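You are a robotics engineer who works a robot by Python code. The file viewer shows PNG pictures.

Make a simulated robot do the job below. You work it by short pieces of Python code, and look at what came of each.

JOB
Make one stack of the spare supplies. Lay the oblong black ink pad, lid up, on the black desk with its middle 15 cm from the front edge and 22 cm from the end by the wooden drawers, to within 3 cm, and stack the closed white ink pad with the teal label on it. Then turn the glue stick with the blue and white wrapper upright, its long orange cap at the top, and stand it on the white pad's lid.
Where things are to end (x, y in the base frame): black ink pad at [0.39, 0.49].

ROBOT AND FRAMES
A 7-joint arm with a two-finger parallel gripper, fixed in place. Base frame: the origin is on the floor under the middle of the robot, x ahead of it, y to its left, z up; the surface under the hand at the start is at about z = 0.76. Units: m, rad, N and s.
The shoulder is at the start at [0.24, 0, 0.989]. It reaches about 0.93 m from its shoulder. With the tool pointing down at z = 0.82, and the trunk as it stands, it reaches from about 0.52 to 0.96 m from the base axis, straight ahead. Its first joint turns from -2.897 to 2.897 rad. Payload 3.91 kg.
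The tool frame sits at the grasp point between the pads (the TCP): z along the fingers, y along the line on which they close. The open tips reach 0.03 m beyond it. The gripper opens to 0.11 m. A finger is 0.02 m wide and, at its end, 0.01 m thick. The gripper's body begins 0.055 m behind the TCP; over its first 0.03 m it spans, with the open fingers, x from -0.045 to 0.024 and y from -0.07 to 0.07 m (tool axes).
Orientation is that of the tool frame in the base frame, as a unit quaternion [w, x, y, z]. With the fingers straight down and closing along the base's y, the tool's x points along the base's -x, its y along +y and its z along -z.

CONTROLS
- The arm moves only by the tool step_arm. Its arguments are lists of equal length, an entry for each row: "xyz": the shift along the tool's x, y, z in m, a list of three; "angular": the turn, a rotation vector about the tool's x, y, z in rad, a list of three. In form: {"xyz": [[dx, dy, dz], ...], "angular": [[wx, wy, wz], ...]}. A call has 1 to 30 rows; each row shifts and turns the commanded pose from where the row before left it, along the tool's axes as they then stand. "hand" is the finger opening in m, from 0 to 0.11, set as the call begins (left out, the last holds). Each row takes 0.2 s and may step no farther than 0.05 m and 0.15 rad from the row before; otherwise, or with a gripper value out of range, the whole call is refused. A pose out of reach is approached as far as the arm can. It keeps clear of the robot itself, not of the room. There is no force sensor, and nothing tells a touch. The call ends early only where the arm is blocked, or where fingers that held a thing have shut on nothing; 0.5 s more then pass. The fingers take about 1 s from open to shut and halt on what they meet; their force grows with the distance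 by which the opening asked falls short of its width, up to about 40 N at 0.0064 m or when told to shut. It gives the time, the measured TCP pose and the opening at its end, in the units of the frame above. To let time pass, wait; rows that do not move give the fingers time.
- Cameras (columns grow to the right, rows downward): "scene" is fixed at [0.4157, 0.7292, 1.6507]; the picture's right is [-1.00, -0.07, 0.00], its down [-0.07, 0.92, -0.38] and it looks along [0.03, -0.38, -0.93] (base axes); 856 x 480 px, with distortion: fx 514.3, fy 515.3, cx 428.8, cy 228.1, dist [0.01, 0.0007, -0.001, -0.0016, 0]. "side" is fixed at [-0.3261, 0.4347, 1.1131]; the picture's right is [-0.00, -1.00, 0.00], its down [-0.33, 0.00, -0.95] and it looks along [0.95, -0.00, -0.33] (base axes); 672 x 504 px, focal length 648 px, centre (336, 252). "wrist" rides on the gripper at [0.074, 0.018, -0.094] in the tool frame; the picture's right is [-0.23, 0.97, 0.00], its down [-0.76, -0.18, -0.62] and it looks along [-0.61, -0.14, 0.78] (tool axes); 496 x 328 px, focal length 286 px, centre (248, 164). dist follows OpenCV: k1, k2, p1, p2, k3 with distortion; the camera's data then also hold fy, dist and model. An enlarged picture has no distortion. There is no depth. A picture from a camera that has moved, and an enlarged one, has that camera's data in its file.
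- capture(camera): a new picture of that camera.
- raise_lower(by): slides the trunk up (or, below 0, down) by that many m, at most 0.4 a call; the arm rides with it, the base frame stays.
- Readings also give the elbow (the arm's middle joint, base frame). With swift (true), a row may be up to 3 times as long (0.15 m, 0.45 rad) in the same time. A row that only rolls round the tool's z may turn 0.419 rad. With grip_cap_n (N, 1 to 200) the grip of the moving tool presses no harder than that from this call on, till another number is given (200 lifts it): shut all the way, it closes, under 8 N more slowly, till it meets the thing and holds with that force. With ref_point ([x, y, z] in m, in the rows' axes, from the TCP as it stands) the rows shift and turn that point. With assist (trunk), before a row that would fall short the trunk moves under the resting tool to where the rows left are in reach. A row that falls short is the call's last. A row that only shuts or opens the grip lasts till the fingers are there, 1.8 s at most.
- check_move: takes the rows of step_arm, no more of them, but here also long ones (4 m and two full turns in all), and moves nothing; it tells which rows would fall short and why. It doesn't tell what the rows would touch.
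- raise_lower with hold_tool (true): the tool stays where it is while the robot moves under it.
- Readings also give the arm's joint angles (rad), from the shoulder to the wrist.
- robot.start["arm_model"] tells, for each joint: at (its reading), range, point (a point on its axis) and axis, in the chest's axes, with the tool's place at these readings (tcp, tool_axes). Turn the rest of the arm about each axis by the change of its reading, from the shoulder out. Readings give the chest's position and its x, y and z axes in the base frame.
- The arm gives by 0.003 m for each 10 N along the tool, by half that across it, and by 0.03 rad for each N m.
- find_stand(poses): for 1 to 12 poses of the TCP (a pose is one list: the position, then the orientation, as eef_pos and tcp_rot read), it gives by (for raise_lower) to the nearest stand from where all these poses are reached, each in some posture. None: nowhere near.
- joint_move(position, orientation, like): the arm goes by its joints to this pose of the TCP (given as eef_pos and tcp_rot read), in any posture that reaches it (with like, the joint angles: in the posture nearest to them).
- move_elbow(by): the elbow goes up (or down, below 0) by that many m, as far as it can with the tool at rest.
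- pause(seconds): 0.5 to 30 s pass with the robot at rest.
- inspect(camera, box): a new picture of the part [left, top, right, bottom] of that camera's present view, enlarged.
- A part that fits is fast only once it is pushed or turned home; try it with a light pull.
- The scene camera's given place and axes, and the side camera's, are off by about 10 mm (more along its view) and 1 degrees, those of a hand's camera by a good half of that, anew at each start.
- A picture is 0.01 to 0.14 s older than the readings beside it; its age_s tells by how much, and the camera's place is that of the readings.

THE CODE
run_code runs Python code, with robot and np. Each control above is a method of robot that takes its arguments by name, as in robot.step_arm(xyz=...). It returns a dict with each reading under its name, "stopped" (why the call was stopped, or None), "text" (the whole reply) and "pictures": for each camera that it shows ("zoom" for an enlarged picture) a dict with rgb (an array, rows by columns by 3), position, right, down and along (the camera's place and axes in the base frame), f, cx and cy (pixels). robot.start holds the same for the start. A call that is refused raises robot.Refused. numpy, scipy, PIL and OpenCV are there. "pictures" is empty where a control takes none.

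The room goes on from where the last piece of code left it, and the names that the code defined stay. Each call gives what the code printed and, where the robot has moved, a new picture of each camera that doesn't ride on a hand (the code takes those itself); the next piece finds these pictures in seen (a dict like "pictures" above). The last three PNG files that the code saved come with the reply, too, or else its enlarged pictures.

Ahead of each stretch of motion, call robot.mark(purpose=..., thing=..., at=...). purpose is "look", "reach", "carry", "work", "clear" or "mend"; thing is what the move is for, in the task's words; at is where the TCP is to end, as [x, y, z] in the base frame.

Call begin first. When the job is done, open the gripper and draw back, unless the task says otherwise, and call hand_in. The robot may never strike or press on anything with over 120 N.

Request:
begin()

```text
The code runs in /workdir/runs/start0.
t: 0.0
eef_pos: [0.2956, 0.3703, 1.0699]
tcp_rot: [0.0, -0.001, 1.0, 0.001]
opening: 0.1099
joint angles: [-0.314, 1.995, -1.049, 1.922, 2.173, -1.859, 2.44]
elbow: [0.5369, 0.1269, 1.1505]
trunk travel left (down, up): [-0.504, 0.179]
chest position: [0.1405, 0.0001, 0.9894]
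chest axes: [[1.0, 0.0004, 0.0], [-0.0004, 1.0, 0.0], [0.0, 0.0, 1.0]]
at 0 s; pictures: scene, side
```

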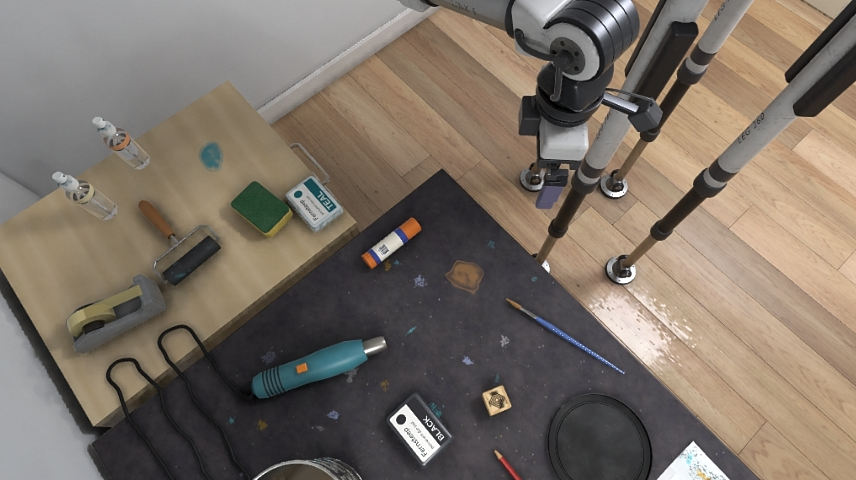

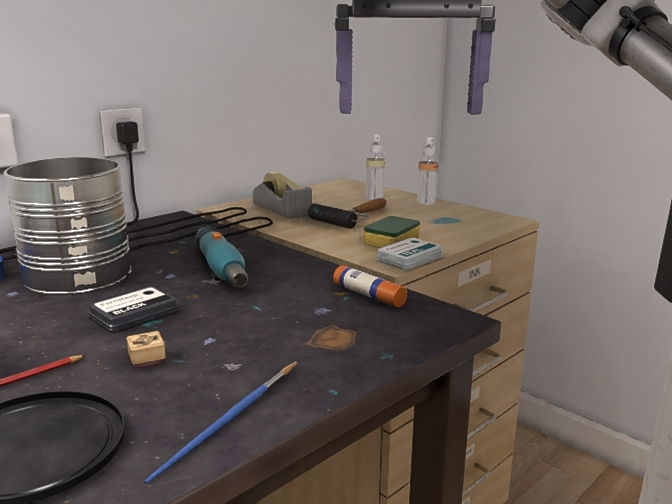

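```python
import os, json
from PIL import Image
print(robot.start.keys())
for k,v in robot.start.items():
    if k!='pictures': print(k, v)
for c,p in robot.start['pictures'].items():
    print(c,{k:v for k,v in p.items() if k!='rgb'})
w=robot.capture(camera='wrist')
print(w['text'])
print({k:v for k,v in w['pictures']['wrist'].items() if k!='rgb'})
Image.fromarray(w['pictures']['wrist']['rgb']).save('w0.png')
z1=robot.inspect(camera='scene',box=[270,155,450,285]);Image.fromarray(z1['pictures']['zoom']['rgb']).save('z1.png')
print({k:v for k,v in z1['pictures']['zoom'].items() if k!='rgb'},z1['pictures']['zoom']['rgb'].shape)
z2=robot.inspect(camera='scene',box=[370,370,530,480]);Image.fromarray(z2['pictures']['zoom']['rgb']).save('z2.png')
```

```text
dict_keys(['stopped', 'text', 't', 'eef_pos', 'tcp_rot', 'opening', 'joint angles', 'elbow', 'trunk travel left (down, up)', 'chest position', 'chest axes', 'pictures', 'arm_model'])
stopped None
text t: 0.0
eef_pos: [0.2956, 0.3703, 1.0699]
tcp_rot: [0.0, -0.001, 1.0, 0.001]
opening: 0.1099
joint angles: [-0.314, 1.995, -1.049, 1.922, 2.173, -1.859, 2.44]
elbow: [0.5369, 0.1269, 1.1505]
trunk travel left (down, up): [-0.504, 0.179]
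chest position: [0.1405, 0.0001, 0.9894]
chest axes: [[1.0, 0.0004, 0.0], [-0.0004, 1.0, 0.0], [0.0, 0.0, 1.0]]
t 0.0
eef_pos [0.2956, 0.3703, 1.0699]
tcp_rot [0.0, -0.001, 1.0, 0.001]
opening 0.1099
joint angles [-0.314, 1.995, -1.049, 1.922, 2.173, -1.859, 2.44]
elbow [0.5369, 0.1269, 1.1505]
trunk travel left (down, up) [-0.504, 0.179]
chest position [0.1405, 0.0001, 0.9894]
chest axes [[1.0, 0.0004, 0.0], [-0.0004, 1.0, 0.0], [0.0, 0.0, 1.0]]
arm_model {'at': [-0.31433, 1.99509, -1.04982, 1.92161, 2.17241, -1.85912, 2.44014], 'range': [[-2.86234, 2.86234], [-1.15192, 2.16421], [-2.56563, 2.56563], [0.03491, 2.56563], [-2.86234, 2.86234], [-2.00713, 2.00713], [-3.00197, 3.00197]], 'point': [[0.1, 0.0, 0.1], [0.1, 0.0, 0.0], [0.1936, 0.0304, 0.0445], [0.3957, 0.1283, 0.1642], [0.3344, 0.2181, 0.2161], [0.155, 0.3694, 0.2858], [0.155, 0.3694, 0.2158]], 'axis': [[0.0, 0.0, -1.0], [0.3091, -0.951, 0.0], [0.8667, 0.2817, 0.4117], [-0.1857, -0.5838, 0.7904], [-0.7327, 0.6183, 0.2845], [0.6449, 0.7643, -0.0001], [-0.0001, 0.0, -1.0]], 'slides': [False, False, False, False, False, False, False], 'tcp': [0.155, 0.3694, 0.0808], 'tool_axes': [[-1.0, -0.0005, 0.0001], [-0.0005, 1.0, 0.0], [-0.0001, 0.0, -1.0]]}
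scene {'position': array([0.4157, 0.7292, 1.6507]), 'right': array([-0.9973, -0.0736,  0.    ]), 'down': array([-0.0682,  0.9241, -0.376 ]), 'along': array([ 0.0277, -0.375 , -0.9266]), 'f': 514.3, 'cx': 428.8, 'cy': 228.1, 'fy': 515.3, 'dist': array([ 0.01  ,  0.0007, -0.001 , -0.0016,  0.    ]), 'model': 'radial', 'age_s': 0.107}
wrist {'position': array([0.2203, 0.3875, 1.1631]), 'right': array([ 0.2275,  0.9737, -0.0014]), 'down': array([ 0.7613, -0.177 ,  0.6237]), 'along': array([ 0.6072, -0.1431, -0.7816]), 'f': 285.6, 'cx': 248.0, 'cy': 164.0, 'age_s': 0.037}
side {'position': array([-0.3261,  0.4347,  1.1131]), 'right': array([-4.e-04, -1.e+00,  0.e+00]), 'down': array([-3.250e-01,  1.000e-04, -9.457e-01]), 'along': array([ 9.457e-01, -4.000e-04, -3.250e-01]), 'f': 648.0, 'cx': 336.0, 'cy': 252.0, 'age_s': 0.098}
taken
{'position': array([0.2203, 0.3875, 1.1631]), 'right': array([ 0.2275,  0.9737, -0.0014]), 'down': array([ 0.7613, -0.177 ,  0.6237]), 'along': array([ 0.6072, -0.1431, -0.7816]), 'f': 285.6, 'cx': 248.0, 'cy': 164.0, 'age_s': 0.037}
{'position': array([0.4157, 0.7292, 1.6507]), 'right': array([-0.9973, -0.0736,  0.    ]), 'down': array([-0.0682,  0.9241, -0.376 ]), 'along': array([ 0.0277, -0.375 , -0.9266]), 'f': 1898.6, 'cx': 681.3, 'cy': 269.2, 'age_s': 0.107} (479, 856, 3)
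at 0 s; pictures: w0.png, z1.png, z2.png
```

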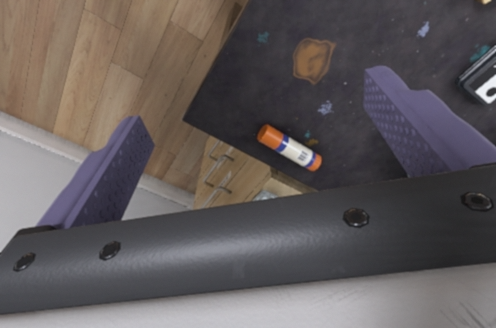

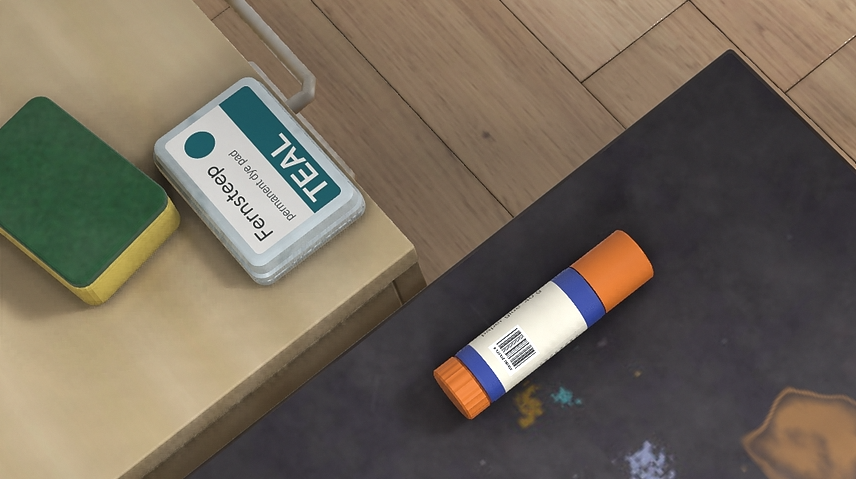

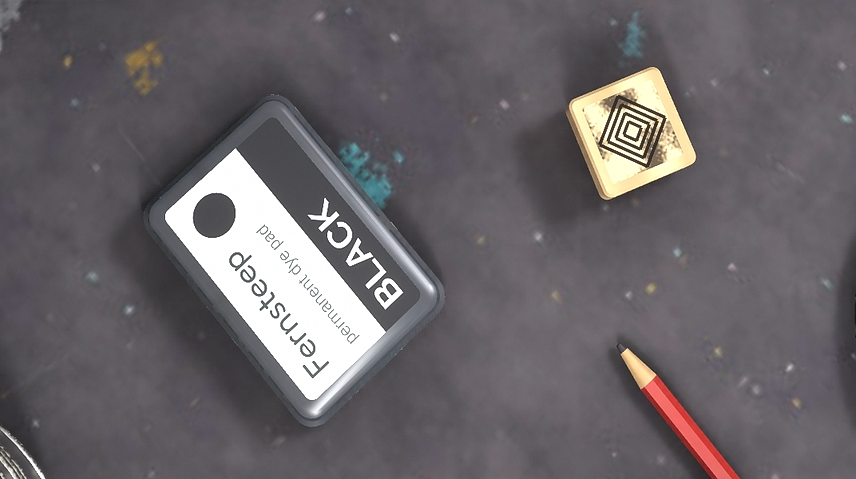

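```python
Z={}
Z['s1']=z1['pictures']['zoom'];Z['s2']=z2['pictures']['zoom'];Z['w0']=w['pictures']['wrist']
def zoom(name,cam,box):
    z=robot.inspect(camera=cam,box=box)['pictures']['zoom'];Z[name]=z
    Image.fromarray(z['rgb']).save(name+'.png');print(name,z['rgb'].shape,z['f'],z['cx'],z['cy']);return z
zoom('d1','side',[320,220,450,318])
zoom('d2','side',[75,275,195,370])
zoom('d3','side',[430,200,570,370])
```

```text
d1 (504, 672, 3) 3332.4 84.0 164.6
d2 (504, 672, 3) 3437.6 1402.4 -122.0
d3 (504, 672, 3) 1921.0 -150.2 154.2
at 0 s; pictures: d1.png, d2.png, d3.png
```

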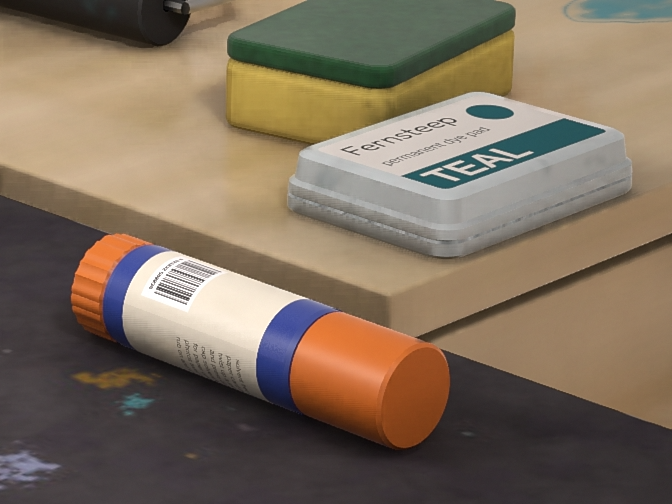

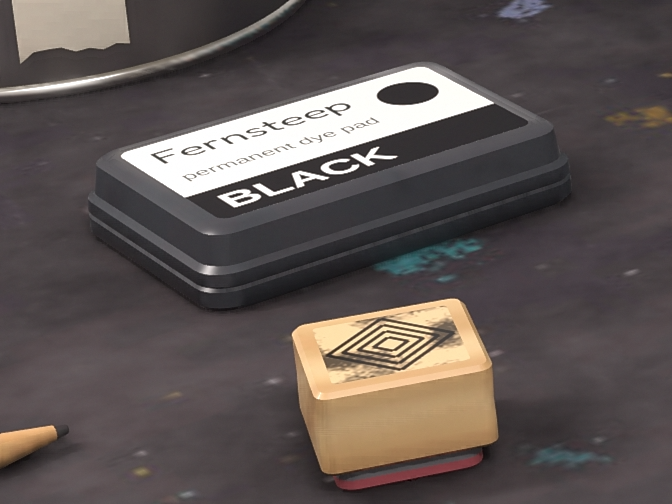

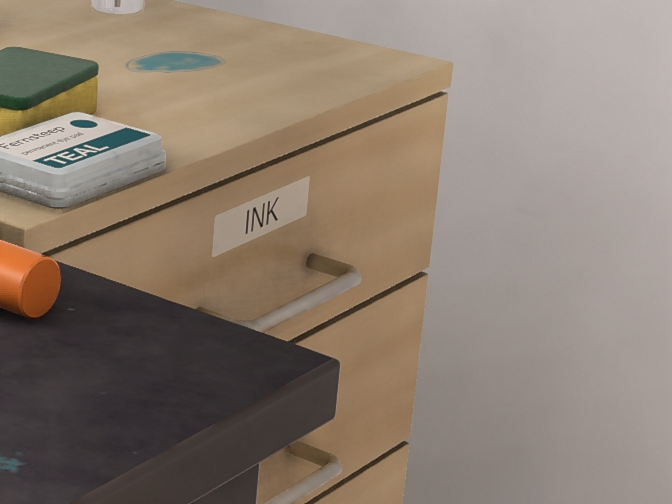

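```python
import cv2
from scipy.spatial.transform import Rotation as Rot
Z['scene']=robot.start['pictures']['scene'];Z['side']=robot.start['pictures']['side']
def ray(p,u,v):
    if isinstance(p,str): p=Z[p]
    if 'dist' in p:
        K=np.array([[p['f'],0,p['cx']],[0,p['fy'],p['cy']],[0,0,1]])
        x,y=cv2.undistortPoints(np.array([[[u,v]]],float),K,np.array(p['dist']))[0,0]
    else: x,y=(u-p['cx'])/p['f'],(v-p['cy'])/p['f']
    d=np.array(p['along'])+x*np.array(p['right'])+y*np.array(p['down'])
    return np.array(p['position']),d/np.linalg.norm(d)
def onz(p,u,v,z):
    o,d=ray(p,u,v);return o+d*(z-o[2])/d[2]
def tri(*obs):
    A=np.zeros((3,3));b=np.zeros(3);rs=[ray(*o) for o in obs]
    for o,d in rs:
        M=np.eye(3)-np.outer(d,d);A+=M;b+=M@o
    X=np.linalg.solve(A,b)
    return X,[round(float(np.linalg.norm(np.cross(X-o,d))),4) for o,d in rs]
def proj(p,X):
    if isinstance(p,str): p=Z[p]
    r=np.array(X)-p['position'];z=r@p['along']
    return np.array([p['cx']+p['f']*(r@p['right'])/z,p['cy']+p.get('fy',p['f'])*(r@p['down'])/z])
np.set_printoptions(precision=4,suppress=True)
F={
'deskcorner':[('s1',731,48),('d3',339,360),('w0',183,120)],
'tealdot':[('s1',199,145),('d1',488,112)],
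'teal_lab_a':[('s1',247,85),('d1',606,131)],
'teal_lab_b':[('s1',343,190),('d1',441,190)],
'teal_lab_c':[('s1',315,213),('d1',402,175)],
'teal_lab_d':[('s1',218,106),('d1',565,118)],
'blackdot':[('s2',214,215),('d2',402,93)],
'bl_a':[('s2',236,149),('d2',493,104)],
'bl_b':[('s2',386,331),('d2',186,197)],
'bl_c':[('s2',312,403),('d2',118,153)],
'bl_d':[('s2',161,215),('d2',423,66)],
'stamp':[('s2',633,131),('d2',390,345)],
'pencil':[('s2',619,345),('d2',68,429)],
'drawercorner':[('s1',416,249),('d1',388,296)],
'tealspot':[('s1',564,397),('d1',134,403)],
'yellowspot':[('s2',144,65),('d2',640,116)],
}
for k,o in F.items(): print(k,*tri(*o))
print(tri(*F['deskcorner'][:2]))
```

```text
deskcorner [0.4243 0.231  0.7577] [0.0071, 0.0077, 0.0014]
tealdot [0.6943 0.3135 0.7758] [0.0104, 0.0104]
teal_lab_a [0.675  0.2779 0.7758] [0.01, 0.01]
teal_lab_b [0.6166 0.3354 0.7772] [0.009, 0.009]
teal_lab_c [0.6292 0.3474 0.7771] [0.0105, 0.0105]
teal_lab_d [0.6883 0.2899 0.7754] [0.0109, 0.0109]
blackdot [0.465  0.6952 0.7827] [0.0116, 0.0116]
bl_a [0.4591 0.6715 0.782 ] [0.012, 0.012]
bl_b [0.401  0.7287 0.7836] [0.0124, 0.0124]
bl_c [0.4257 0.7535 0.7841] [0.0128, 0.0128]
bl_d [0.4844 0.696  0.782 ] [0.0123, 0.0123]
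stamp [0.3149 0.6557 0.7885] [0.0114, 0.0114]
pencil [0.3169 0.7273 0.7684] [0.0125, 0.0125]
drawercorner [0.5795 0.3553 0.7571] [0.0104, 0.0104]
tealspot [0.4965 0.4302 0.7593] [0.0099, 0.0099]
yellowspot [0.4971 0.6436 0.7625] [0.0113, 0.0113]
(array([0.4252, 0.2308, 0.758 ]), [0.0073, 0.0073])
at 0 s; pictures: none, as the robot has not moved
```

```python
zoom('d4','side',[320,0,510,130])
zoom('s4','scene',[500,140,620,220])
zoom('w1','wrist',[170,0,496,216])
def pose(r):
    q=r['tcp_rot'];return np.array(r['eef_pos']),Rot.from_quat([q[1],q[2],q[3],q[0]]).as_matrix()
P0,R0=pose(robot.start)
for sy in(-1,1):
  for yy in (0.055,0.065):
    for xx in (-.01,.01):
        X=P0+R0@[xx,sy*yy,0.03];print(sy*yy,xx,proj('d4',X),proj('s4',X),proj('w0',X),proj('w1',X))
```

```text
d4 (504, 672, 3) 2291.7 56.6 891.3
s4 (479, 856, 3) 3085.8 -359.6 526.9
w1 (328, 496, 3) 433.6 119.4 249.0
-0.055 -0.01 [495.7318 389.6405] [242.562  -96.9903] [156.8235 165.5839] [-19.0248 251.4047]
-0.055 0.01 [509.7006 398.6165] [328.7899 -91.7528] [140.3142 136.0304] [-44.0893 206.5363]
-0.065 -0.01 [532.5901 389.7063] [ 242.4788 -133.2039] [140.2845 168.7335] [-44.1345 256.1864]
-0.065 0.01 [547.7154 398.684 ] [ 328.2563 -128.0208] [122.5805 139.7299] [-71.0128 212.153 ]
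0.055 -0.01 [ 90.0596 388.9158] [243.5372 327.9823] [361.0998 126.6836] [291.109  192.3459]
0.055 0.01 [ 91.2933 397.8739] [335.0528 333.8796] [361.5771  89.8709] [291.8336 136.4566]
0.065 -0.01 [ 53.1594 388.8499] [243.6318 369.2126] [381.975  122.7083] [322.8019 186.3106]
0.065 0.01 [ 53.234  397.8064] [335.6605 375.1761] [384.4233  85.1048] [326.5188 129.2207]
at 0 s; pictures: d4.png, s4.png, w1.png
```

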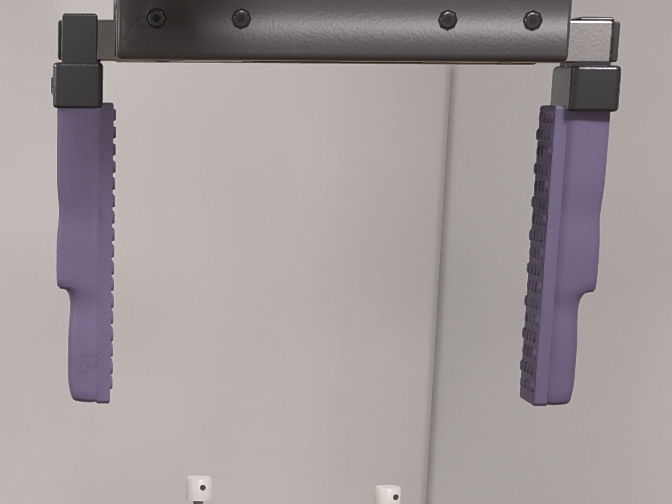

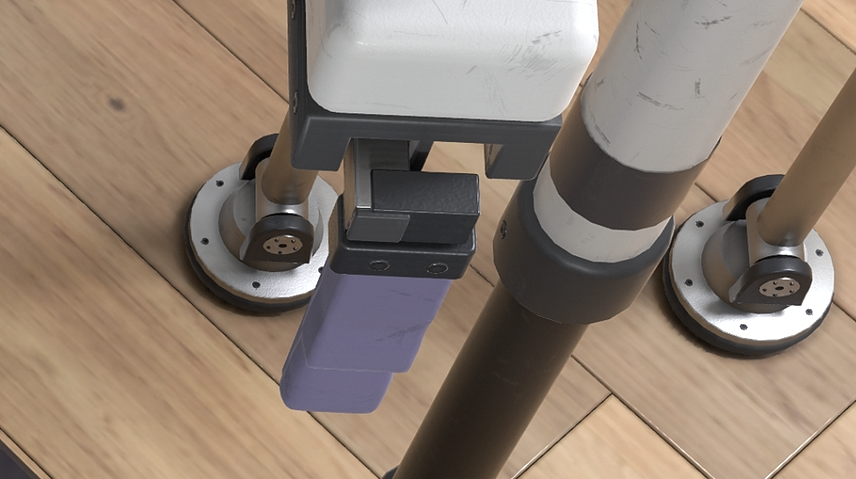

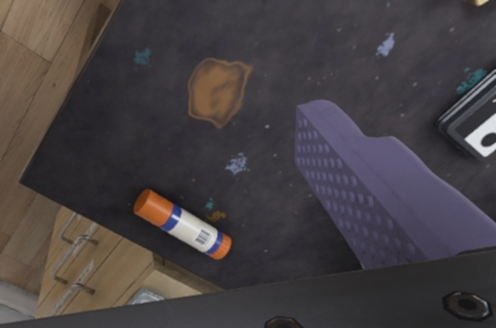

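```python
from scipy.optimize import least_squares
CAM={'scene':'scene','side':'side'}
TP={'w0':(P0,R0),'w1':(P0,R0)}
def camof(n): return 'scene' if n=='scene' else 'side' if n=='side' else {'s':'scene','d':'side','w':'wrist'}[n[0]]
COR={c:np.zeros(6) for c in('scene','side','wrist')}
def C(n,cor=None):
    cor=cor or COR;p=dict(Z[n]);c=cor[camof(n)]
    A=np.array([p['right'],p['down'],p['along']]).T
    U,_,Vt=np.linalg.svd(A);A=U@Vt
    p['position']=p['position']+A@c[:3];A=A@Rot.from_rotvec(c[3:]).as_matrix()
    p['right'],p['down'],p['along']=A.T;return p
KN=[('d4',109,403,P0+R0@[.01,.055,.03]),('d4',534,405,P0+R0@[.01,-.055,.03]),('d4',520,396,P0+R0@[-.01,-.055,.03]),
('s4',283,410,P0+R0@[-.01,.065,.03]),('s4',376,415,P0+R0@[.01,.065,.03]),
('w1',296,164,P0+R0@[-.01,.055,.03]),('w1',297,105,P0+R0@[.01,.055,.03]),('w0',154,146,P0+R0@[-.01,-.055,.03]),('w0',139,116,P0+R0@[.01,-.055,.03])]
F['tealspot'].append(('w1',210,206))
F['yel2']=[('s1',527,406),('d1',115,379),('w1',216,216)]
F['lav']=[('s1',647,462),('d1',22,467),('w1',237,164)]
DESK={'deskcorner','tealspot','yellowspot','yel2','lav'}
def BA(verbose=True):
    global COR,PTS,ZD
    names=list(F);x0=np.concatenate([COR[c] for c in COR]+[[0.76]]+[tri(*[(C(n),u,v) for n,u,v in F[k]])[0] for k in names])
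    def res(x):
        cor={c:x[6*i:6*i+6] for i,c in enumerate(COR)};zd=x[18];r=[(zd-.76)/.005]
        for c in cor:
            s=0.6 if c=='wrist' else 1
            r+=list(cor[c]/(s*np.array([.006,.006,.012,.012,.012,.012])))
        cs={}
        def e(n,u,v,X,sig):
            if n not in cs: cs[n]=C(n,cor)
            o,d=ray(cs[n],u,v);q=X-o;er=q-d*(q@d)
            return list(er/sig)
        for n,u,v,X in KN: r+=e(n,u,v,X,.001)
        for i,k in enumerate(names):
            X=x[19+3*i:22+3*i]
            for n,u,v in F[k]: r+=e(n,u,v,X,.0008 if n[0]!='w' else .0012)
            if k in DESK: r.append((X[2]-zd)/.0005)
        return np.array(r)
    s=least_squares(res,x0,loss='soft_l1',x_scale=0.01)
    COR={c:s.x[6*i:6*i+6] for i,c in enumerate(COR)};ZD=s.x[18]
    PTS={k:s.x[19+3*i:22+3*i] for i,k in enumerate(names)}
    print(COR,ZD,s.cost)
    if verbose:
        for k in names: print(k,PTS[k],tri(*[(C(n),u,v) for n,u,v in F[k]])[1])
        for n,u,v,X in KN: print(n,proj(C(n),X)-[u,v])
BA()
```

```text
{'scene': array([ 0.0013, -0.0032,  0.0175,  0.0123, -0.0097,  0.0127]), 'side': array([-0.0035, -0.0032,  0.0046, -0.0021, -0.001 , -0.0078]), 'wrist': array([-0.0002,  0.0093,  0.0025, -0.0006,  0.0022, -0.0124])} 0.7616546991544343 13.541936117369897
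deskcorner [0.4334 0.2273 0.7616] [0.0009, 0.0004, 0.0012]
tealdot [0.6975 0.309  0.7813] [0.0001, 0.0001]
teal_lab_a [0.6785 0.2738 0.7815] [0.0002, 0.0002]
teal_lab_b [0.6213 0.3308 0.7818] [0.001, 0.001]
teal_lab_c [0.6337 0.3427 0.7817] [0.0003, 0.0003]
teal_lab_d [0.6916 0.2857 0.7811] [0.0005, 0.0005]
blackdot [0.4721 0.6875 0.7815] [0.0006, 0.0006]
bl_a [0.4664 0.664  0.7811] [0.0001, 0.0001]
bl_b [0.4089 0.7209 0.7814] [0.0001, 0.0001]
bl_c [0.4332 0.7454 0.7817] [0.0002, 0.0002]
bl_d [0.4913 0.6881 0.7809] [0.0, 0.0]
stamp [0.3242 0.6491 0.7867] [0.0001, 0.0001]
pencil [0.326  0.7198 0.7655] [0.0004, 0.0004]
drawercorner [0.5853 0.3502 0.7611] [0.0004, 0.0004]
tealspot [0.5042 0.4245 0.7617] [0.0009, 0.0007, 0.0015]
yellowspot [0.5043 0.6361 0.7618] [0.0007, 0.0007]
yel2 [0.5212 0.4298 0.7615] [0.0004, 0.0004, 0.0007]
lav [0.461  0.4546 0.7617] [0.0004, 0.0007, 0.0007]
d4 [ 2.2084 -1.4289]
d4 [-0.8973  0.4916]
d4 [-1.4302  0.0721]
s4 [-0.2722  0.0202]
s4 [ 1.6549 -0.0828]
w1 [-1.245  0.453]
w1 [-0.4069 -0.3104]
w0 [1.2071 1.2147]
w0 [-0.3264 -0.5313]
at 0 s; pictures: none, as the robot has not moved
```

```python
def topview(n,cx,cy,z,half=0.08,res=0.0002,name=None,grid=0.01):
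    p=C(n);N=int(2*half/res)
    # picture right = -y, up = +x
    yy=cy+half-np.arange(N)*res;xx=cx+half-np.arange(N)*res
    X=np.stack([np.repeat(xx[:,None],N,1),np.repeat(yy[None],N,0),np.full((N,N),z)],-1)
    r=X-p['position'];zz=r@p['along']
    u=p['cx']+p['f']*(r@p['right'])/zz;v=p['cy']+p.get('fy',p['f'])*(r@p['down'])/zz
    im=cv2.remap(p['rgb'],u.astype('f4'),v.astype('f4'),cv2.INTER_CUBIC)
    if name: Image.fromarray(im).save(name)
    return im
def show(n,pts,z):
    out=[onz(C(n),u,v,z) for u,v in pts]
    for o in out: print(o)
    return np.array(out)
print('black');b=show('s2',[(274,88),(451,293),(311,434),(137,214)],.771)
print(b.mean(0),[np.linalg.norm(b[i]-b[i-1]) for i in range(4)],[np.degrees(np.arctan2(*(b[i]-b[i-1])[1::-1])) for i in range(4)])
print('teal');b=show('s1',[(250,71),(371,205),(265,290),(149,146)],.772)
print(b.mean(0),[np.linalg.norm(b[i]-b[i-1]) for i in range(4)],[np.degrees(np.arctan2(*(b[i]-b[i-1])[1::-1])) for i in range(4)])
print('sponge',tri((C('s1'),40,96),(C('d1'),515,3)),tri((C('s1'),168,199),(C('d1'),388,66)),tri((C('s1'),82,288),(C('d1'),228,40)))
b=show('s1',[(42,92),(171,198),(82,292)],.79)
b=show('s1',[(183,222),(97,308)],.762)
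print('glue');print(tri((C('s1'),637,252),(C('d1'),416,396),(C('w1'),140,199)),tri((C('s1'),452,394),(C('d1'),100,284),(C('w1'),226,249)))
g=show('s1',[(620,229),(655,272),(470,420),(433,372)],.774)
print(np.linalg.norm(g[0]-g[1]),np.linalg.norm(g[2]-g[3]),(g[0]+g[1])/2,(g[2]+g[3])/2)
print('desk');d=show('scene',[(442,168),(758,479),(90,446)],.7617)
e1=d[1]-d[0];e1/=np.linalg.norm(e1);e2=d[2]-d[0];e2/=np.linalg.norm(e2);print(e1,e2,e1@e2,d[0]+.22*e1+.15*e2)
print(proj(C('scene'),[.39,.49,.762]))
zoom('s5','scene',[270,165,360,245]);zoom('s6','scene',[350,205,435,280]);zoom('d5','side',[360,215,460,285])
```

```text
black
[0.4547 0.6413 0.771 ]
[0.3864 0.707  0.771 ]
[0.433  0.7558 0.771 ]
[0.5009 0.688  0.771 ]
[0.4437 0.698  0.771 ] [np.float64(0.06568429297598513), np.float64(0.09483745349780144), np.float64(0.067468719705398), np.float64(0.09590469030157998)] [np.float64(-134.64325301004504), np.float64(136.0954295357451), np.float64(46.26844230952171), np.float64(-44.973769610425805)]
teal
[0.6812 0.2605 0.772 ]
[0.6086 0.3327 0.772 ]
[0.6549 0.3816 0.772 ]
[0.7261 0.3065 0.772 ]
[0.6677 0.3203 0.772 ] [np.float64(0.06430488571131021), np.float64(0.1023720400186837), np.float64(0.06738851389060915), np.float64(0.10343399711627142)] [np.float64(-134.28568836822183), np.float64(135.151037993596), np.float64(46.552918138934416), np.float64(-46.54789088813696)]
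sponge (array([0.7781, 0.2919, 0.794 ]), [0.0005, 0.0005]) (array([0.7043, 0.3429, 0.7935]), [0.0019, 0.0019]) (array([0.7382, 0.3925, 0.7919]), [0.0011, 0.0011])
[0.7791 0.2881 0.79  ]
[0.7037 0.3428 0.79  ]
[0.7383 0.395  0.79  ]
[0.7049 0.3433 0.762 ]
[0.7399 0.3923 0.762 ]
glue
(array([0.4724, 0.3519, 0.7769]), [0.0008, 0.001, 0.0016]) (array([0.5562, 0.4334, 0.7773]), [0.0018, 0.0017, 0.0017])
[0.4826 0.3393 0.774 ]
[0.4636 0.3613 0.774 ]
[0.5463 0.443  0.774 ]
[0.5668 0.4199 0.774 ]
0.029129889216246013 0.030869905773555004 [0.4731 0.3503 0.774 ] [0.5565 0.4314 0.774 ]
desk
[0.434  0.2266 0.7617]
[-0.0739  0.7348  0.7617]
[0.9566 0.7553 0.7617]
[-0.7069  0.7073  0.    ] [0.703  0.7112 0.    ] 0.006004312387137811 [0.3839 0.4889 0.7617]
[458.8502 302.2447]
s5 (479, 856, 3) 3089.0 1110.0 377.5
s6 (479, 856, 3) 3293.8 660.2 147.4
d5 (504, 672, 3) 4354.3 -161.3 265.4
at 0 s; pictures: s5.png, s6.png, d5.png
```

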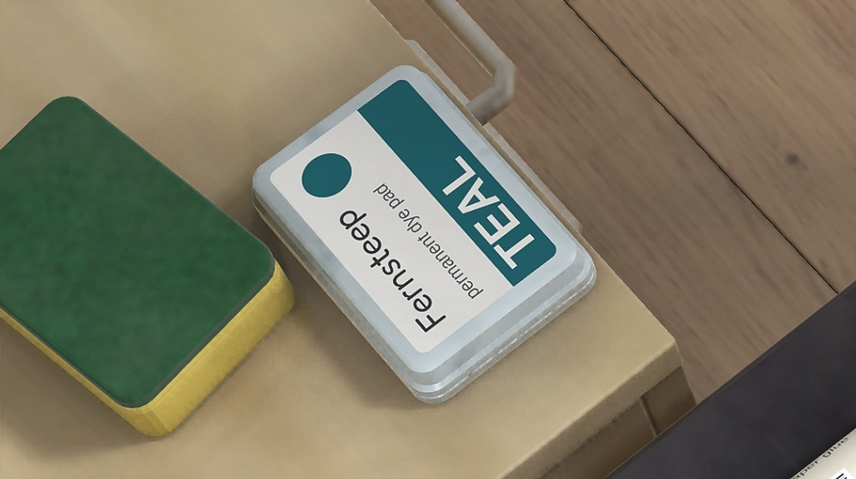

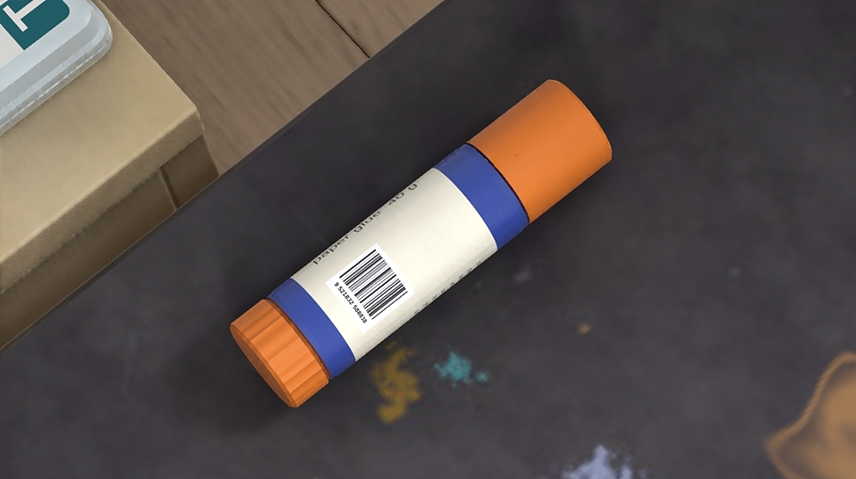

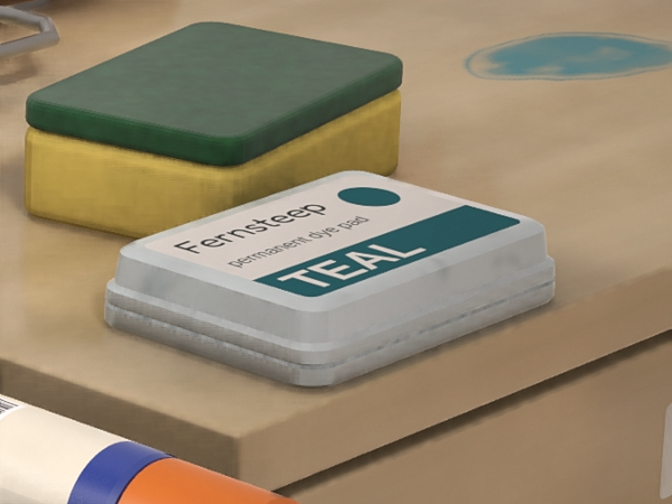

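```python
from scipy.spatial.transform import Slerp
def Rdown(yaw_deg):  # yaw of the tool's y axis in the base frame
    a=np.radians(yaw_deg);y=np.array([np.cos(a),np.sin(a),0]);z=np.array([0,0,-1.]);return np.array([np.cross(y,z),y,z]).T
def quat(R):
    q=Rot.from_matrix(R).as_quat();return [float(q[3]),float(q[0]),float(q[1]),float(q[2])]
def rows(start,poses):
    p,R=start;xs=[];an=[]
    for p2,R2 in poses:
        xs.append((R.T@(np.array(p2)-p)).tolist());an.append(Rot.from_matrix(R.T@R2).as_rotvec().tolist());p,R=np.array(p2),R2
    return dict(xyz=xs,angular=an)
CUR=(P0.copy(),R0.copy())
BK=np.array([.4437,.698]);TG=np.array([.388,.49]);TL=np.array([.6677,.3203])
for yaw in(45.5,-134.5):
    R=Rdown(yaw)
    ps=[([*BK,.87],R),([*BK,.795],R),([*BK,.86],R),([*TG,.86],R),([*TG,.795],R),([*TG,.87],R),([*TL,.87],R),([*TL,.795],R),([*TL,.87],R),([*TG,.87],R),([*TG,.815],R)]
    r=robot.check_move(**rows(CUR,ps));print(yaw,r)
```

```text
45.5 {'stopped': None, 'text': 'would fall short: row 1, 2, 3 (row 1: the arm is stretched; short by 0.008 m and 0.017 rad; another posture of the arm reaches the last pose; with assist the robot looks for a place from which the rows are in reach)', 'would fall short': 'row 1, 2, 3 (row 1: the arm is stretched; short by 0.008 m and 0.017 rad; another posture of the arm reaches the last pose; with assist the robot looks for a place from which the rows are in reach)', 'pictures': {}}
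-134.5 {'stopped': None, 'text': 'would fall short: row 1, 2, 3, 4, 5, 6, 7, 8, 9, 10, 11 (row 1: the arm is stretched; short by 0.01 m and 0.052 rad; another posture of the arm reaches the last pose; with assist the robot looks for a place from which the rows are in reach)', 'would fall short': 'row 1, 2, 3, 4, 5, 6, 7, 8, 9, 10, 11 (row 1: the arm is stretched; short by 0.01 m and 0.052 rad; another posture of the arm reaches the last pose; with assist the robot looks for a place from which the rows are in reach)', 'pictures': {}}
at 0 s; pictures: scene, side
```

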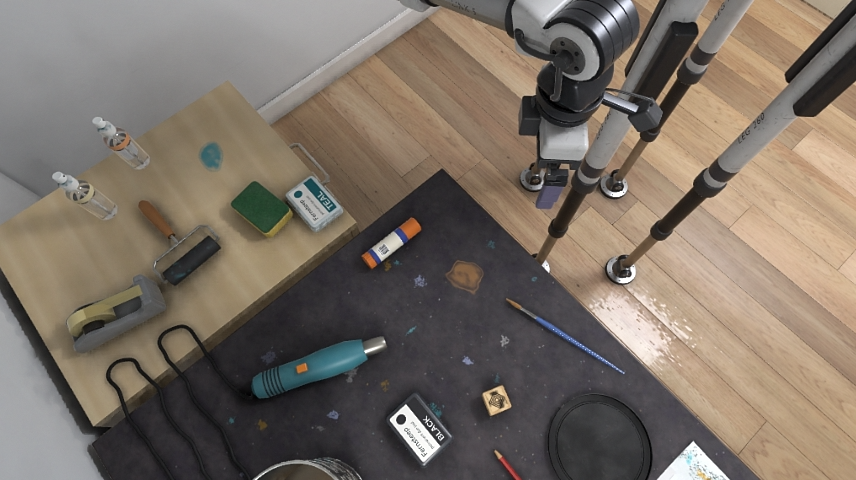

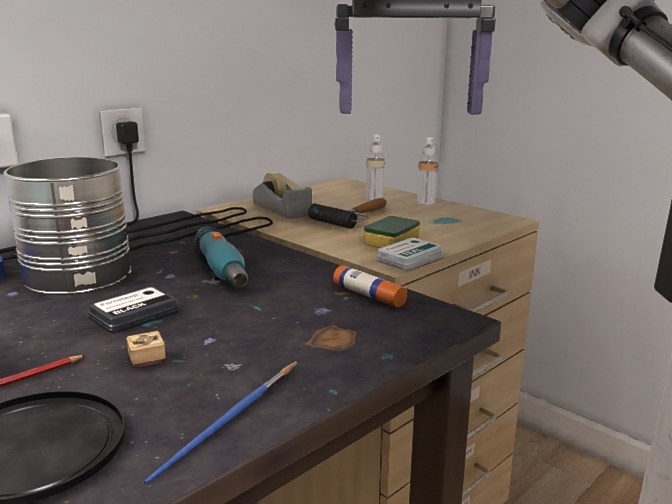

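```python
AM=robot.start['arm_model'];Q0=np.array(AM['at']);RNG=np.array(AM['range']);CH=np.array(robot.start['chest position'])
def fk(q,ch=CH):
    R=np.eye(3);t=np.zeros(3);pts=[]
    for i in range(7):
        a=np.array(AM['axis'][i]);a=a/np.linalg.norm(a);p=np.array(AM['point'][i]);pts.append(R@p+t+ch)
        Ri=Rot.from_rotvec(a*(q[i]-Q0[i])).as_matrix();t=R@(p-Ri@p)+t;R=R@Ri
    return R@np.array(AM['tcp'])+t+ch,R@np.array(AM['tool_axes']).T,pts
def ik(p,R,q,ch=CH,w=0.002):
    q=np.clip(q,RNG[:,0]+1e-3,RNG[:,1]-1e-3)
    def f(x):
        a,B,_=fk(x,ch);return np.concatenate([a-p,.3*Rot.from_matrix(B@R.T).as_rotvec(),w*(x-q)])
    s=least_squares(f,q,bounds=(RNG[:,0],RNG[:,1]));return s.x,np.linalg.norm(s.fun[:6])
print('can');a=show('side',[(74,294),(131,272),(19,280)],.762)
for z in(.90,.92,.94): print(z,onz(C('side'),6,173,z),onz(C('side'),119,165,z),onz(C('scene'),297,461,z))
print('nozzle',tri((C('scene'),384,343),(C('side'),240,280)),'brush',tri((C('scene'),506,299),(C('side'),297,362)))
def lean(R,deg): return R@Rot.from_rotvec([0,np.radians(deg),0]).as_matrix()
for L in(8,12,15,20):
    R=lean(Rdown(45.5),L);print(L,R[:,2],R[:,0])
    g=np.array([*BK,.769])-R[:,2]*.026;t=np.array([*TG,.769])-R[:,2]*.026;up=np.array([0,0,.06])
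    ps=[(g-R[:,2]*.07,R),(g,R),(g-R[:,2]*.05,R),(t+up,R),(t,R)]
    print(robot.check_move(**rows(CUR,ps))['text'],ik(g,R,Q0))
```

```text
can
[0.5111 0.8028 0.762 ]
[0.5982 0.7498 0.762 ]
[0.562  0.9031 0.762 ]
0.9 [0.6591 0.9472 0.9   ] [0.7263 0.7949 0.9   ] [0.5954 0.7507 0.9   ]
0.92 [0.5678 0.8998 0.92  ] [0.6288 0.7616 0.92  ] [0.5905 0.7498 0.92  ]
0.94 [0.4765 0.8523 0.94  ] [0.5312 0.7284 0.94  ] [0.5856 0.749  0.94  ]
nozzle (array([0.5104, 0.5714, 0.785 ]), [0.0006, 0.0006]) brush (array([0.3093, 0.4807, 0.7689]), [0.0004, 0.0004])
8 [-0.0993  0.0975 -0.9903] [-0.7063  0.6941  0.1392]
every row is in reach (array([-0.9728,  1.5805, -1.562 ,  0.5499,  1.6726, -1.4905,  2.2958]), np.float64(0.0001283276989095378))
12 [-0.1483  0.1457 -0.9781] [-0.6977  0.6856  0.2079]
every row is in reach (array([-0.9057,  1.5678, -1.5369,  0.644 ,  1.6949, -1.4453,  2.3177]), np.float64(9.085061349877968e-05))
15 [-0.1846  0.1814 -0.9659] [-0.6889  0.677   0.2588]
every row is in reach (array([-0.8624,  1.5558, -1.5184,  0.7008,  1.7106, -1.4117,  2.3258]), np.float64(7.477762980729915e-05))
20 [-0.2439  0.2397 -0.9397] [-0.6702  0.6586  0.342 ]
every row is in reach (array([-0.7991,  1.5316, -1.4878,  0.7785,  1.7354, -1.3569,  2.3279]), np.float64(5.7635854467619184e-05))
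at 0 s; pictures: scene, side
```

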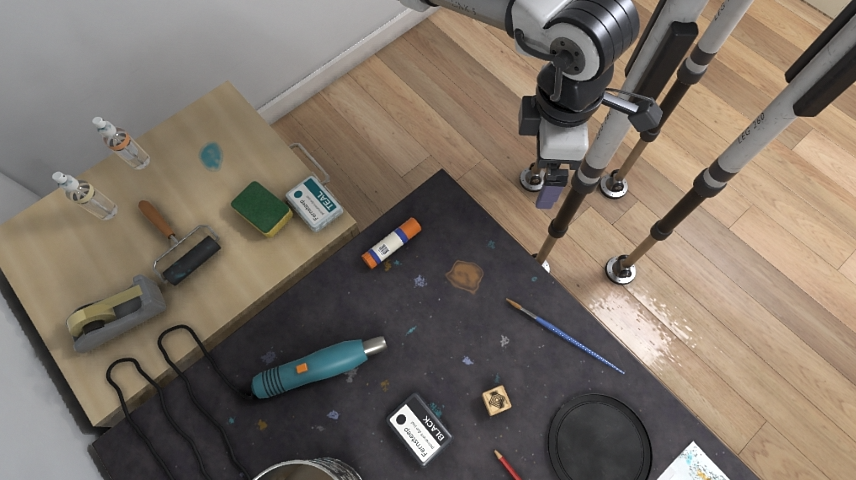

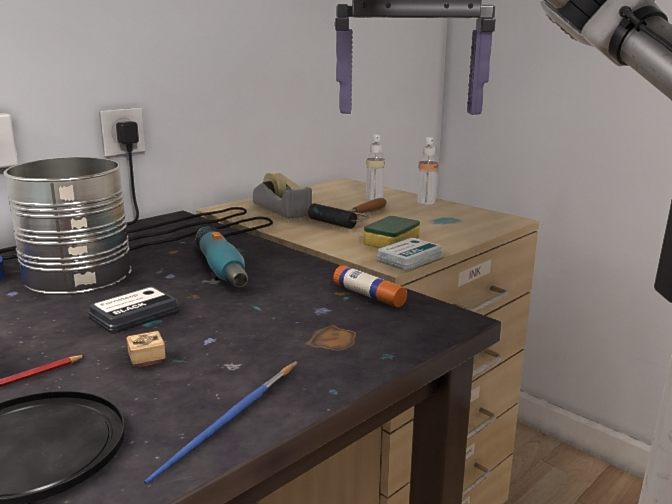

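```python
def path(start,wps,vmax=.045,wmax=.135,blend=.04,acc=.015,vend=.006):
    """dense blended path through waypoints, cut into rows with an eased speed"""
    W=[start]+[(np.array(p,float),R) for p,R in wps]
    k=vmax/wmax
    def dist(a,b): return max(np.linalg.norm(a[0]-b[0]),k*Rot.from_matrix(a[1].T@b[1]).magnitude())
    def mix(a,b,t): return (a[0]+(b[0]-a[0])*t,a[1]@Rot.from_rotvec(t*Rot.from_matrix(a[1].T@b[1]).as_rotvec()).as_matrix())
    D=[W[0]];last=W[0]
    for i in range(1,len(W)):
        if i==len(W)-1:
            D+=[mix(last,W[i],t) for t in np.linspace(0,1,30)[1:]]
        else:
            l1,l2=dist(W[i-1],W[i]),dist(W[i],W[i+1])
            a=mix(W[i],W[i-1],min(.5,blend/l1));b=mix(W[i],W[i+1],min(.5,blend/l2))
            D+=[mix(last,a,t) for t in np.linspace(0,1,30)[1:]]
            D+=[mix(mix(a,W[i],t),mix(W[i],b,t),t) for t in np.linspace(0,1,20)[1:]];last=b
    s=np.concatenate([[0],np.cumsum([dist(D[i],D[i+1])+1e-9 for i in range(len(D)-1)])]);L=s[-1]
    n=1
    while True:
        v=np.minimum(vmax,np.minimum(.008+acc*np.arange(n),vend+acc*.7*np.arange(n)[::-1]))
        if v.sum()>=L: break
        n+=1
    ss=np.cumsum(v)*L/v.sum();out=[]
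    for x in ss:
        j=min(max(np.searchsorted(s,x),1),len(s)-1);out.append(mix(D[j-1],D[j],(x-s[j-1])/(s[j]-s[j-1])))
    return out
def go(wps,hand=None,check=True,extra={},**kw):
    global CUR,LAST
    ps=path(CUR,wps,**kw);rw=rows(CUR,ps);assert len(ps)<=30,len(ps)
    if check:
        c=robot.check_move(**rw)
        if 'would fall short' in c: print('NOT MOVED',c['text']);return None
    if hand is not None: rw['hand']=hand
    r=robot.step_arm(**rw,**extra);LAST=r;CUR=ps[-1]
    p,R=pose(r);print(len(ps),'rows;',r['text']);print('err',p-CUR[0],Rot.from_matrix(R@CUR[1].T).as_rotvec(),'stopped',r['stopped'])
    if r['stopped']: CUR=(p,R)
    return r
def grip(h,cap=None):
    global LAST
    kw={} if cap is None else {'grip_cap_n':cap}
    r=robot.step_arm(xyz=[[0,0,0]],angular=[[0,0,0]],hand=h,**kw);LAST=r;print('grip',r['opening'],r['eef_pos'],r['stopped']);return r
def wrist(name,scale=2):
    p=robot.capture(camera='wrist')['pictures']['wrist'];Z[name]=p
    Image.fromarray(p['rgb']).resize((496*scale,328*scale),Image.BICUBIC).save(name+'.png');return p
RB=lean(Rdown(45.5),10)
GB=np.array([*BK,.7695])-RB[:,2]*.026
pre=GB-RB[:,2]*.055
robot.mark(purpose='reach',thing='black ink pad',at=GB.tolist())
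go([(GB-RB[:,2]*.10+np.array([-.01,-.02,0]),RB),(pre,RB)],hand=.092)
wrist('w2')
```

```text
13 rows; t: 3.0
eef_pos: [0.455, 0.6869, 0.8495]
tcp_rot: [-0.081, 0.378, 0.922, 0.032]
opening: 0.0923
joint angles: [-0.915, 1.662, -1.566, 0.616, 1.751, -1.532, 2.311]
elbow: [0.4307, 0.3065, 1.0205]
joints allow a turn about the tool's z of: [0.698, -5.236]
trunk travel left (down, up): [-0.504, 0.179]
chest position: [0.1405, 0.0, 0.9896]
chest axes: [[1.0, 0.0, 0.0001], [0.0, 1.0, 0.0], [-0.0001, 0.0, 1.0]]
err [ 0.0013 -0.0012  0.0002] [-0.0017  0.0014 -0.0013] stopped None
at 3 s; pictures: scene, side, w2.png
```

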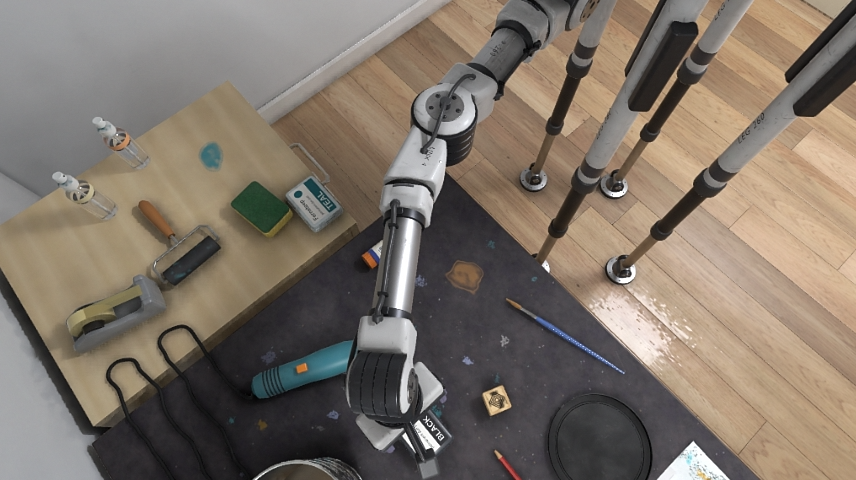

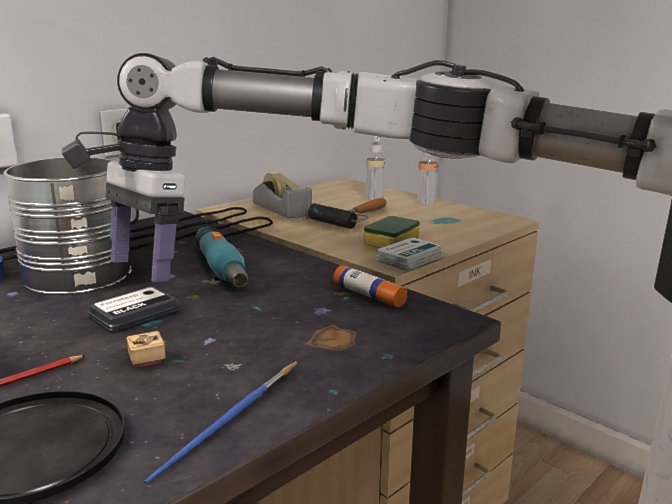

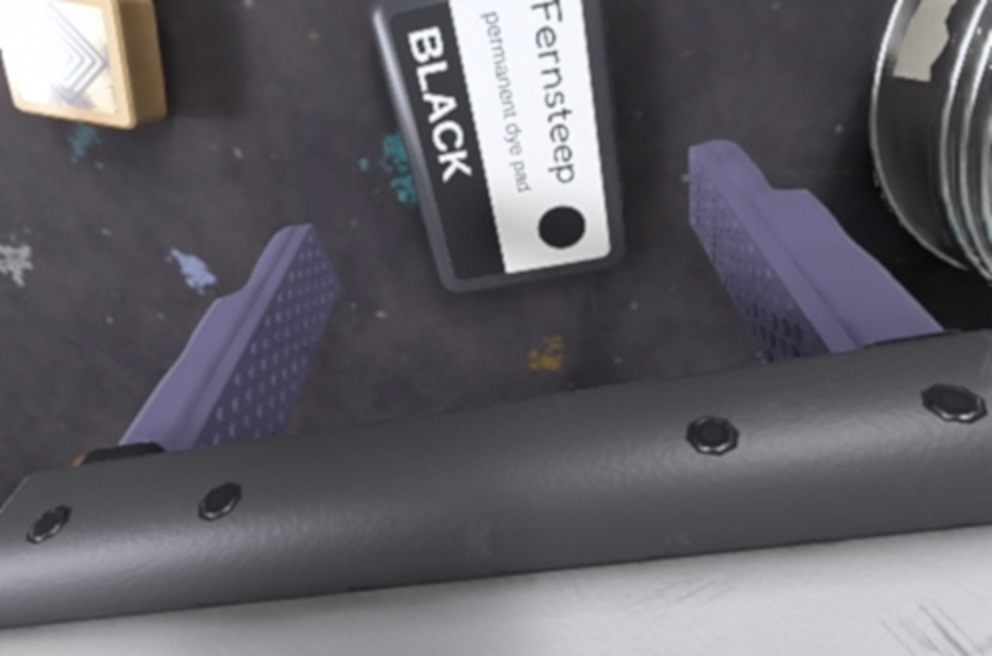

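```python
def h(n,u,v): return (n,(u-.5)/2,(v-.5)/2)
for k,uv in {'blackdot':(562,227),'bl_a':(506,273),'yellowspot':(546,354),'bl_d':(612,256)}.items():
    print(k,proj(C('w2'),PTS[k])*2,uv);F[k].append(h('w2',*uv))
P2,R2=pose(LAST);o=LAST['opening']/2
KN+=[(*h('w2',690,149),P2+R2@[.01,o,.03]),(*h('w2',690,220),P2+R2@[-.01,o,.03]),(*h('w2',313,225),P2+R2@[.01,-o,.03]),(*h('w2',341,286),P2+R2@[-.01,-o,.03])]
zoom('d6','side',[80,230,200,335])
for sy in(-1,1):
  for yy in (o,o+.01):
    for xx in (-.01,.01): print(sy*yy,xx,proj(C('d6'),P2+R2@[xx,sy*yy,0.03]))
BA()
b=show('s2',[(274,88),(451,293),(311,434),(137,214)],ZD+.0095);print(b.mean(0),[np.degrees(np.arctan2(*(b[i]-b[i-1])[1::-1])) for i in range(4)])
```

```text
blackdot [553.0665 228.4813] (562, 227)
bl_a [497.2606 274.5899] (506, 273)
yellowspot [540.2814 358.0446] (546, 354)
bl_d [601.833 258.02 ] (612, 256)
d6 (504, 672, 3) 3110.2 1276.8 105.6
-0.04615 -0.01 [454.1696 238.2974]
-0.04615 0.01 [384.5152 245.4623]
-0.05615 -0.01 [475.0554 248.5036]
-0.05615 0.01 [405.1932 255.9172]
0.04615 -0.01 [276.5611 151.5065]
0.04615 0.01 [208.9284 156.6849]
0.05615 -0.01 [258.821  142.8375]
0.05615 0.01 [191.4152 147.8301]
{'scene': array([ 0.0016, -0.0043,  0.0138,  0.0108, -0.0115,  0.0145]), 'side': array([-0.0047, -0.0022,  0.002 , -0.0014,  0.    , -0.0073]), 'wrist': array([-0.0006,  0.0095,  0.0019, -0.0017,  0.003 , -0.0117])} 0.7603294215399586 15.424387716961213
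deskcorner [0.4346 0.2265 0.7603] [0.0008, 0.0004, 0.0011]
tealdot [0.7003 0.3083 0.7802] [0.0002, 0.0002]
teal_lab_a [0.6811 0.273  0.7804] [0.0002, 0.0002]
teal_lab_b [0.6236 0.3303 0.7807] [0.001, 0.001]
teal_lab_c [0.6361 0.3422 0.7806] [0.0003, 0.0003]
teal_lab_d [0.6943 0.2849 0.78  ] [0.0005, 0.0005]
blackdot [0.4741 0.689  0.7804] [0.0005, 0.0007, 0.0002]
bl_a [0.4682 0.6655 0.7799] [0.0002, 0.0001, 0.0002]
bl_b [0.4105 0.7227 0.7802] [0.0002, 0.0002]
bl_c [0.4349 0.7473 0.7805] [0.0003, 0.0003]
bl_d [0.4934 0.6898 0.7797] [0.0003, 0.0001, 0.0003]
stamp [0.3252 0.6506 0.7855] [0.0001, 0.0001]
pencil [0.3271 0.7217 0.7641] [0.0004, 0.0004]
drawercorner [0.5875 0.3499 0.7599] [0.0004, 0.0004]
tealspot [0.506  0.4247 0.7604] [0.0009, 0.0007, 0.0014]
yellowspot [0.5062 0.6374 0.7604] [0.001, 0.0006, 0.0006]
yel2 [0.5231 0.43   0.7602] [0.0004, 0.0004, 0.0007]
lav [0.4626 0.455  0.7604] [0.0004, 0.0007, 0.0007]
d4 [ 3.7248 -1.2349]
d4 [-1.3501  0.5522]
d4 [-1.8908  0.2273]
s4 [ 0.4719 -0.0797]
s4 [ 1.9492 -0.376 ]
w1 [-1.1654 -0.3541]
w1 [-0.3027 -0.8548]
w0 [2.0901 0.6679]
w0 [ 0.6815 -0.9674]
w2 [-0.3239 -0.9912]
w2 [0.0122 2.0593]
w2 [-1.3203 -0.5687]
w2 [-0.07   1.271]
[0.4565 0.6426 0.7698]
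[0.3878 0.7088 0.7698]
[0.4348 0.7578 0.7698]
[0.5029 0.6896 0.7698]
[0.4455 0.6997 0.7698] [np.float64(-134.71328982599297), np.float64(136.03969795469084), np.float64(46.21560621241628), np.float64(-45.027803033864046)]
at 3 s; pictures: d6.png
```

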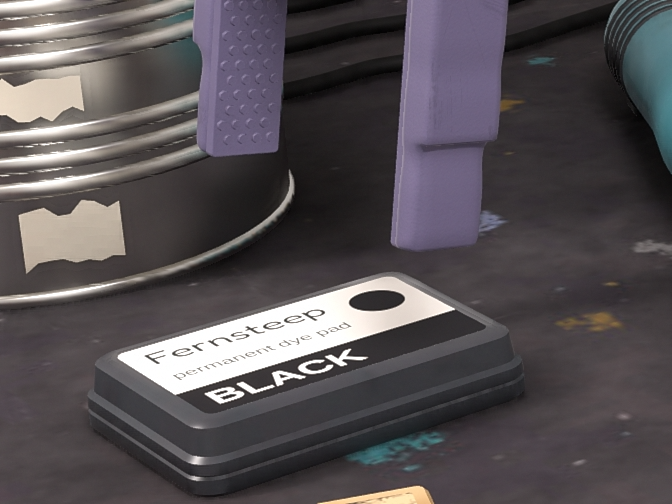

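```python
BK=np.array([.4455,.6997])
GB=np.array([*BK,.768])-RB[:,2]*.026;print(GB)
robot.mark(purpose='reach',thing='black ink pad',at=GB.tolist())
go([(GB,RB)])
grip(0.0,cap=18)
wrist('w3');zoom('d7','side',[80,240,200,345])
```

```text
[0.4487 0.6965 0.7936]
5 rows; t: 4.3
eef_pos: [0.4476, 0.6954, 0.7928]
tcp_rot: [-0.081, 0.378, 0.922, 0.033]
opening: 0.0923
joint angles: [-0.942, 1.578, -1.566, 0.586, 1.702, -1.464, 2.299]
elbow: [0.4242, 0.3132, 0.9929]
joints allow a turn about the tool's z of: [0.698, -5.236]
trunk travel left (down, up): [-0.504, 0.179]
chest position: [0.1405, 0.0, 0.9896]
chest axes: [[1.0, 0.0, 0.0], [0.0, 1.0, 0.0], [0.0, 0.0, 1.0]]
err [-0.0011 -0.0011 -0.0008] [ 0.0001  0.0007 -0.0015] stopped None
grip 0.0683 [0.4476, 0.6955, 0.7929] None
d7 (504, 672, 3) 3110.2 1276.8 57.6
at 6 s; pictures: scene, side, w3.png, d7.png
```

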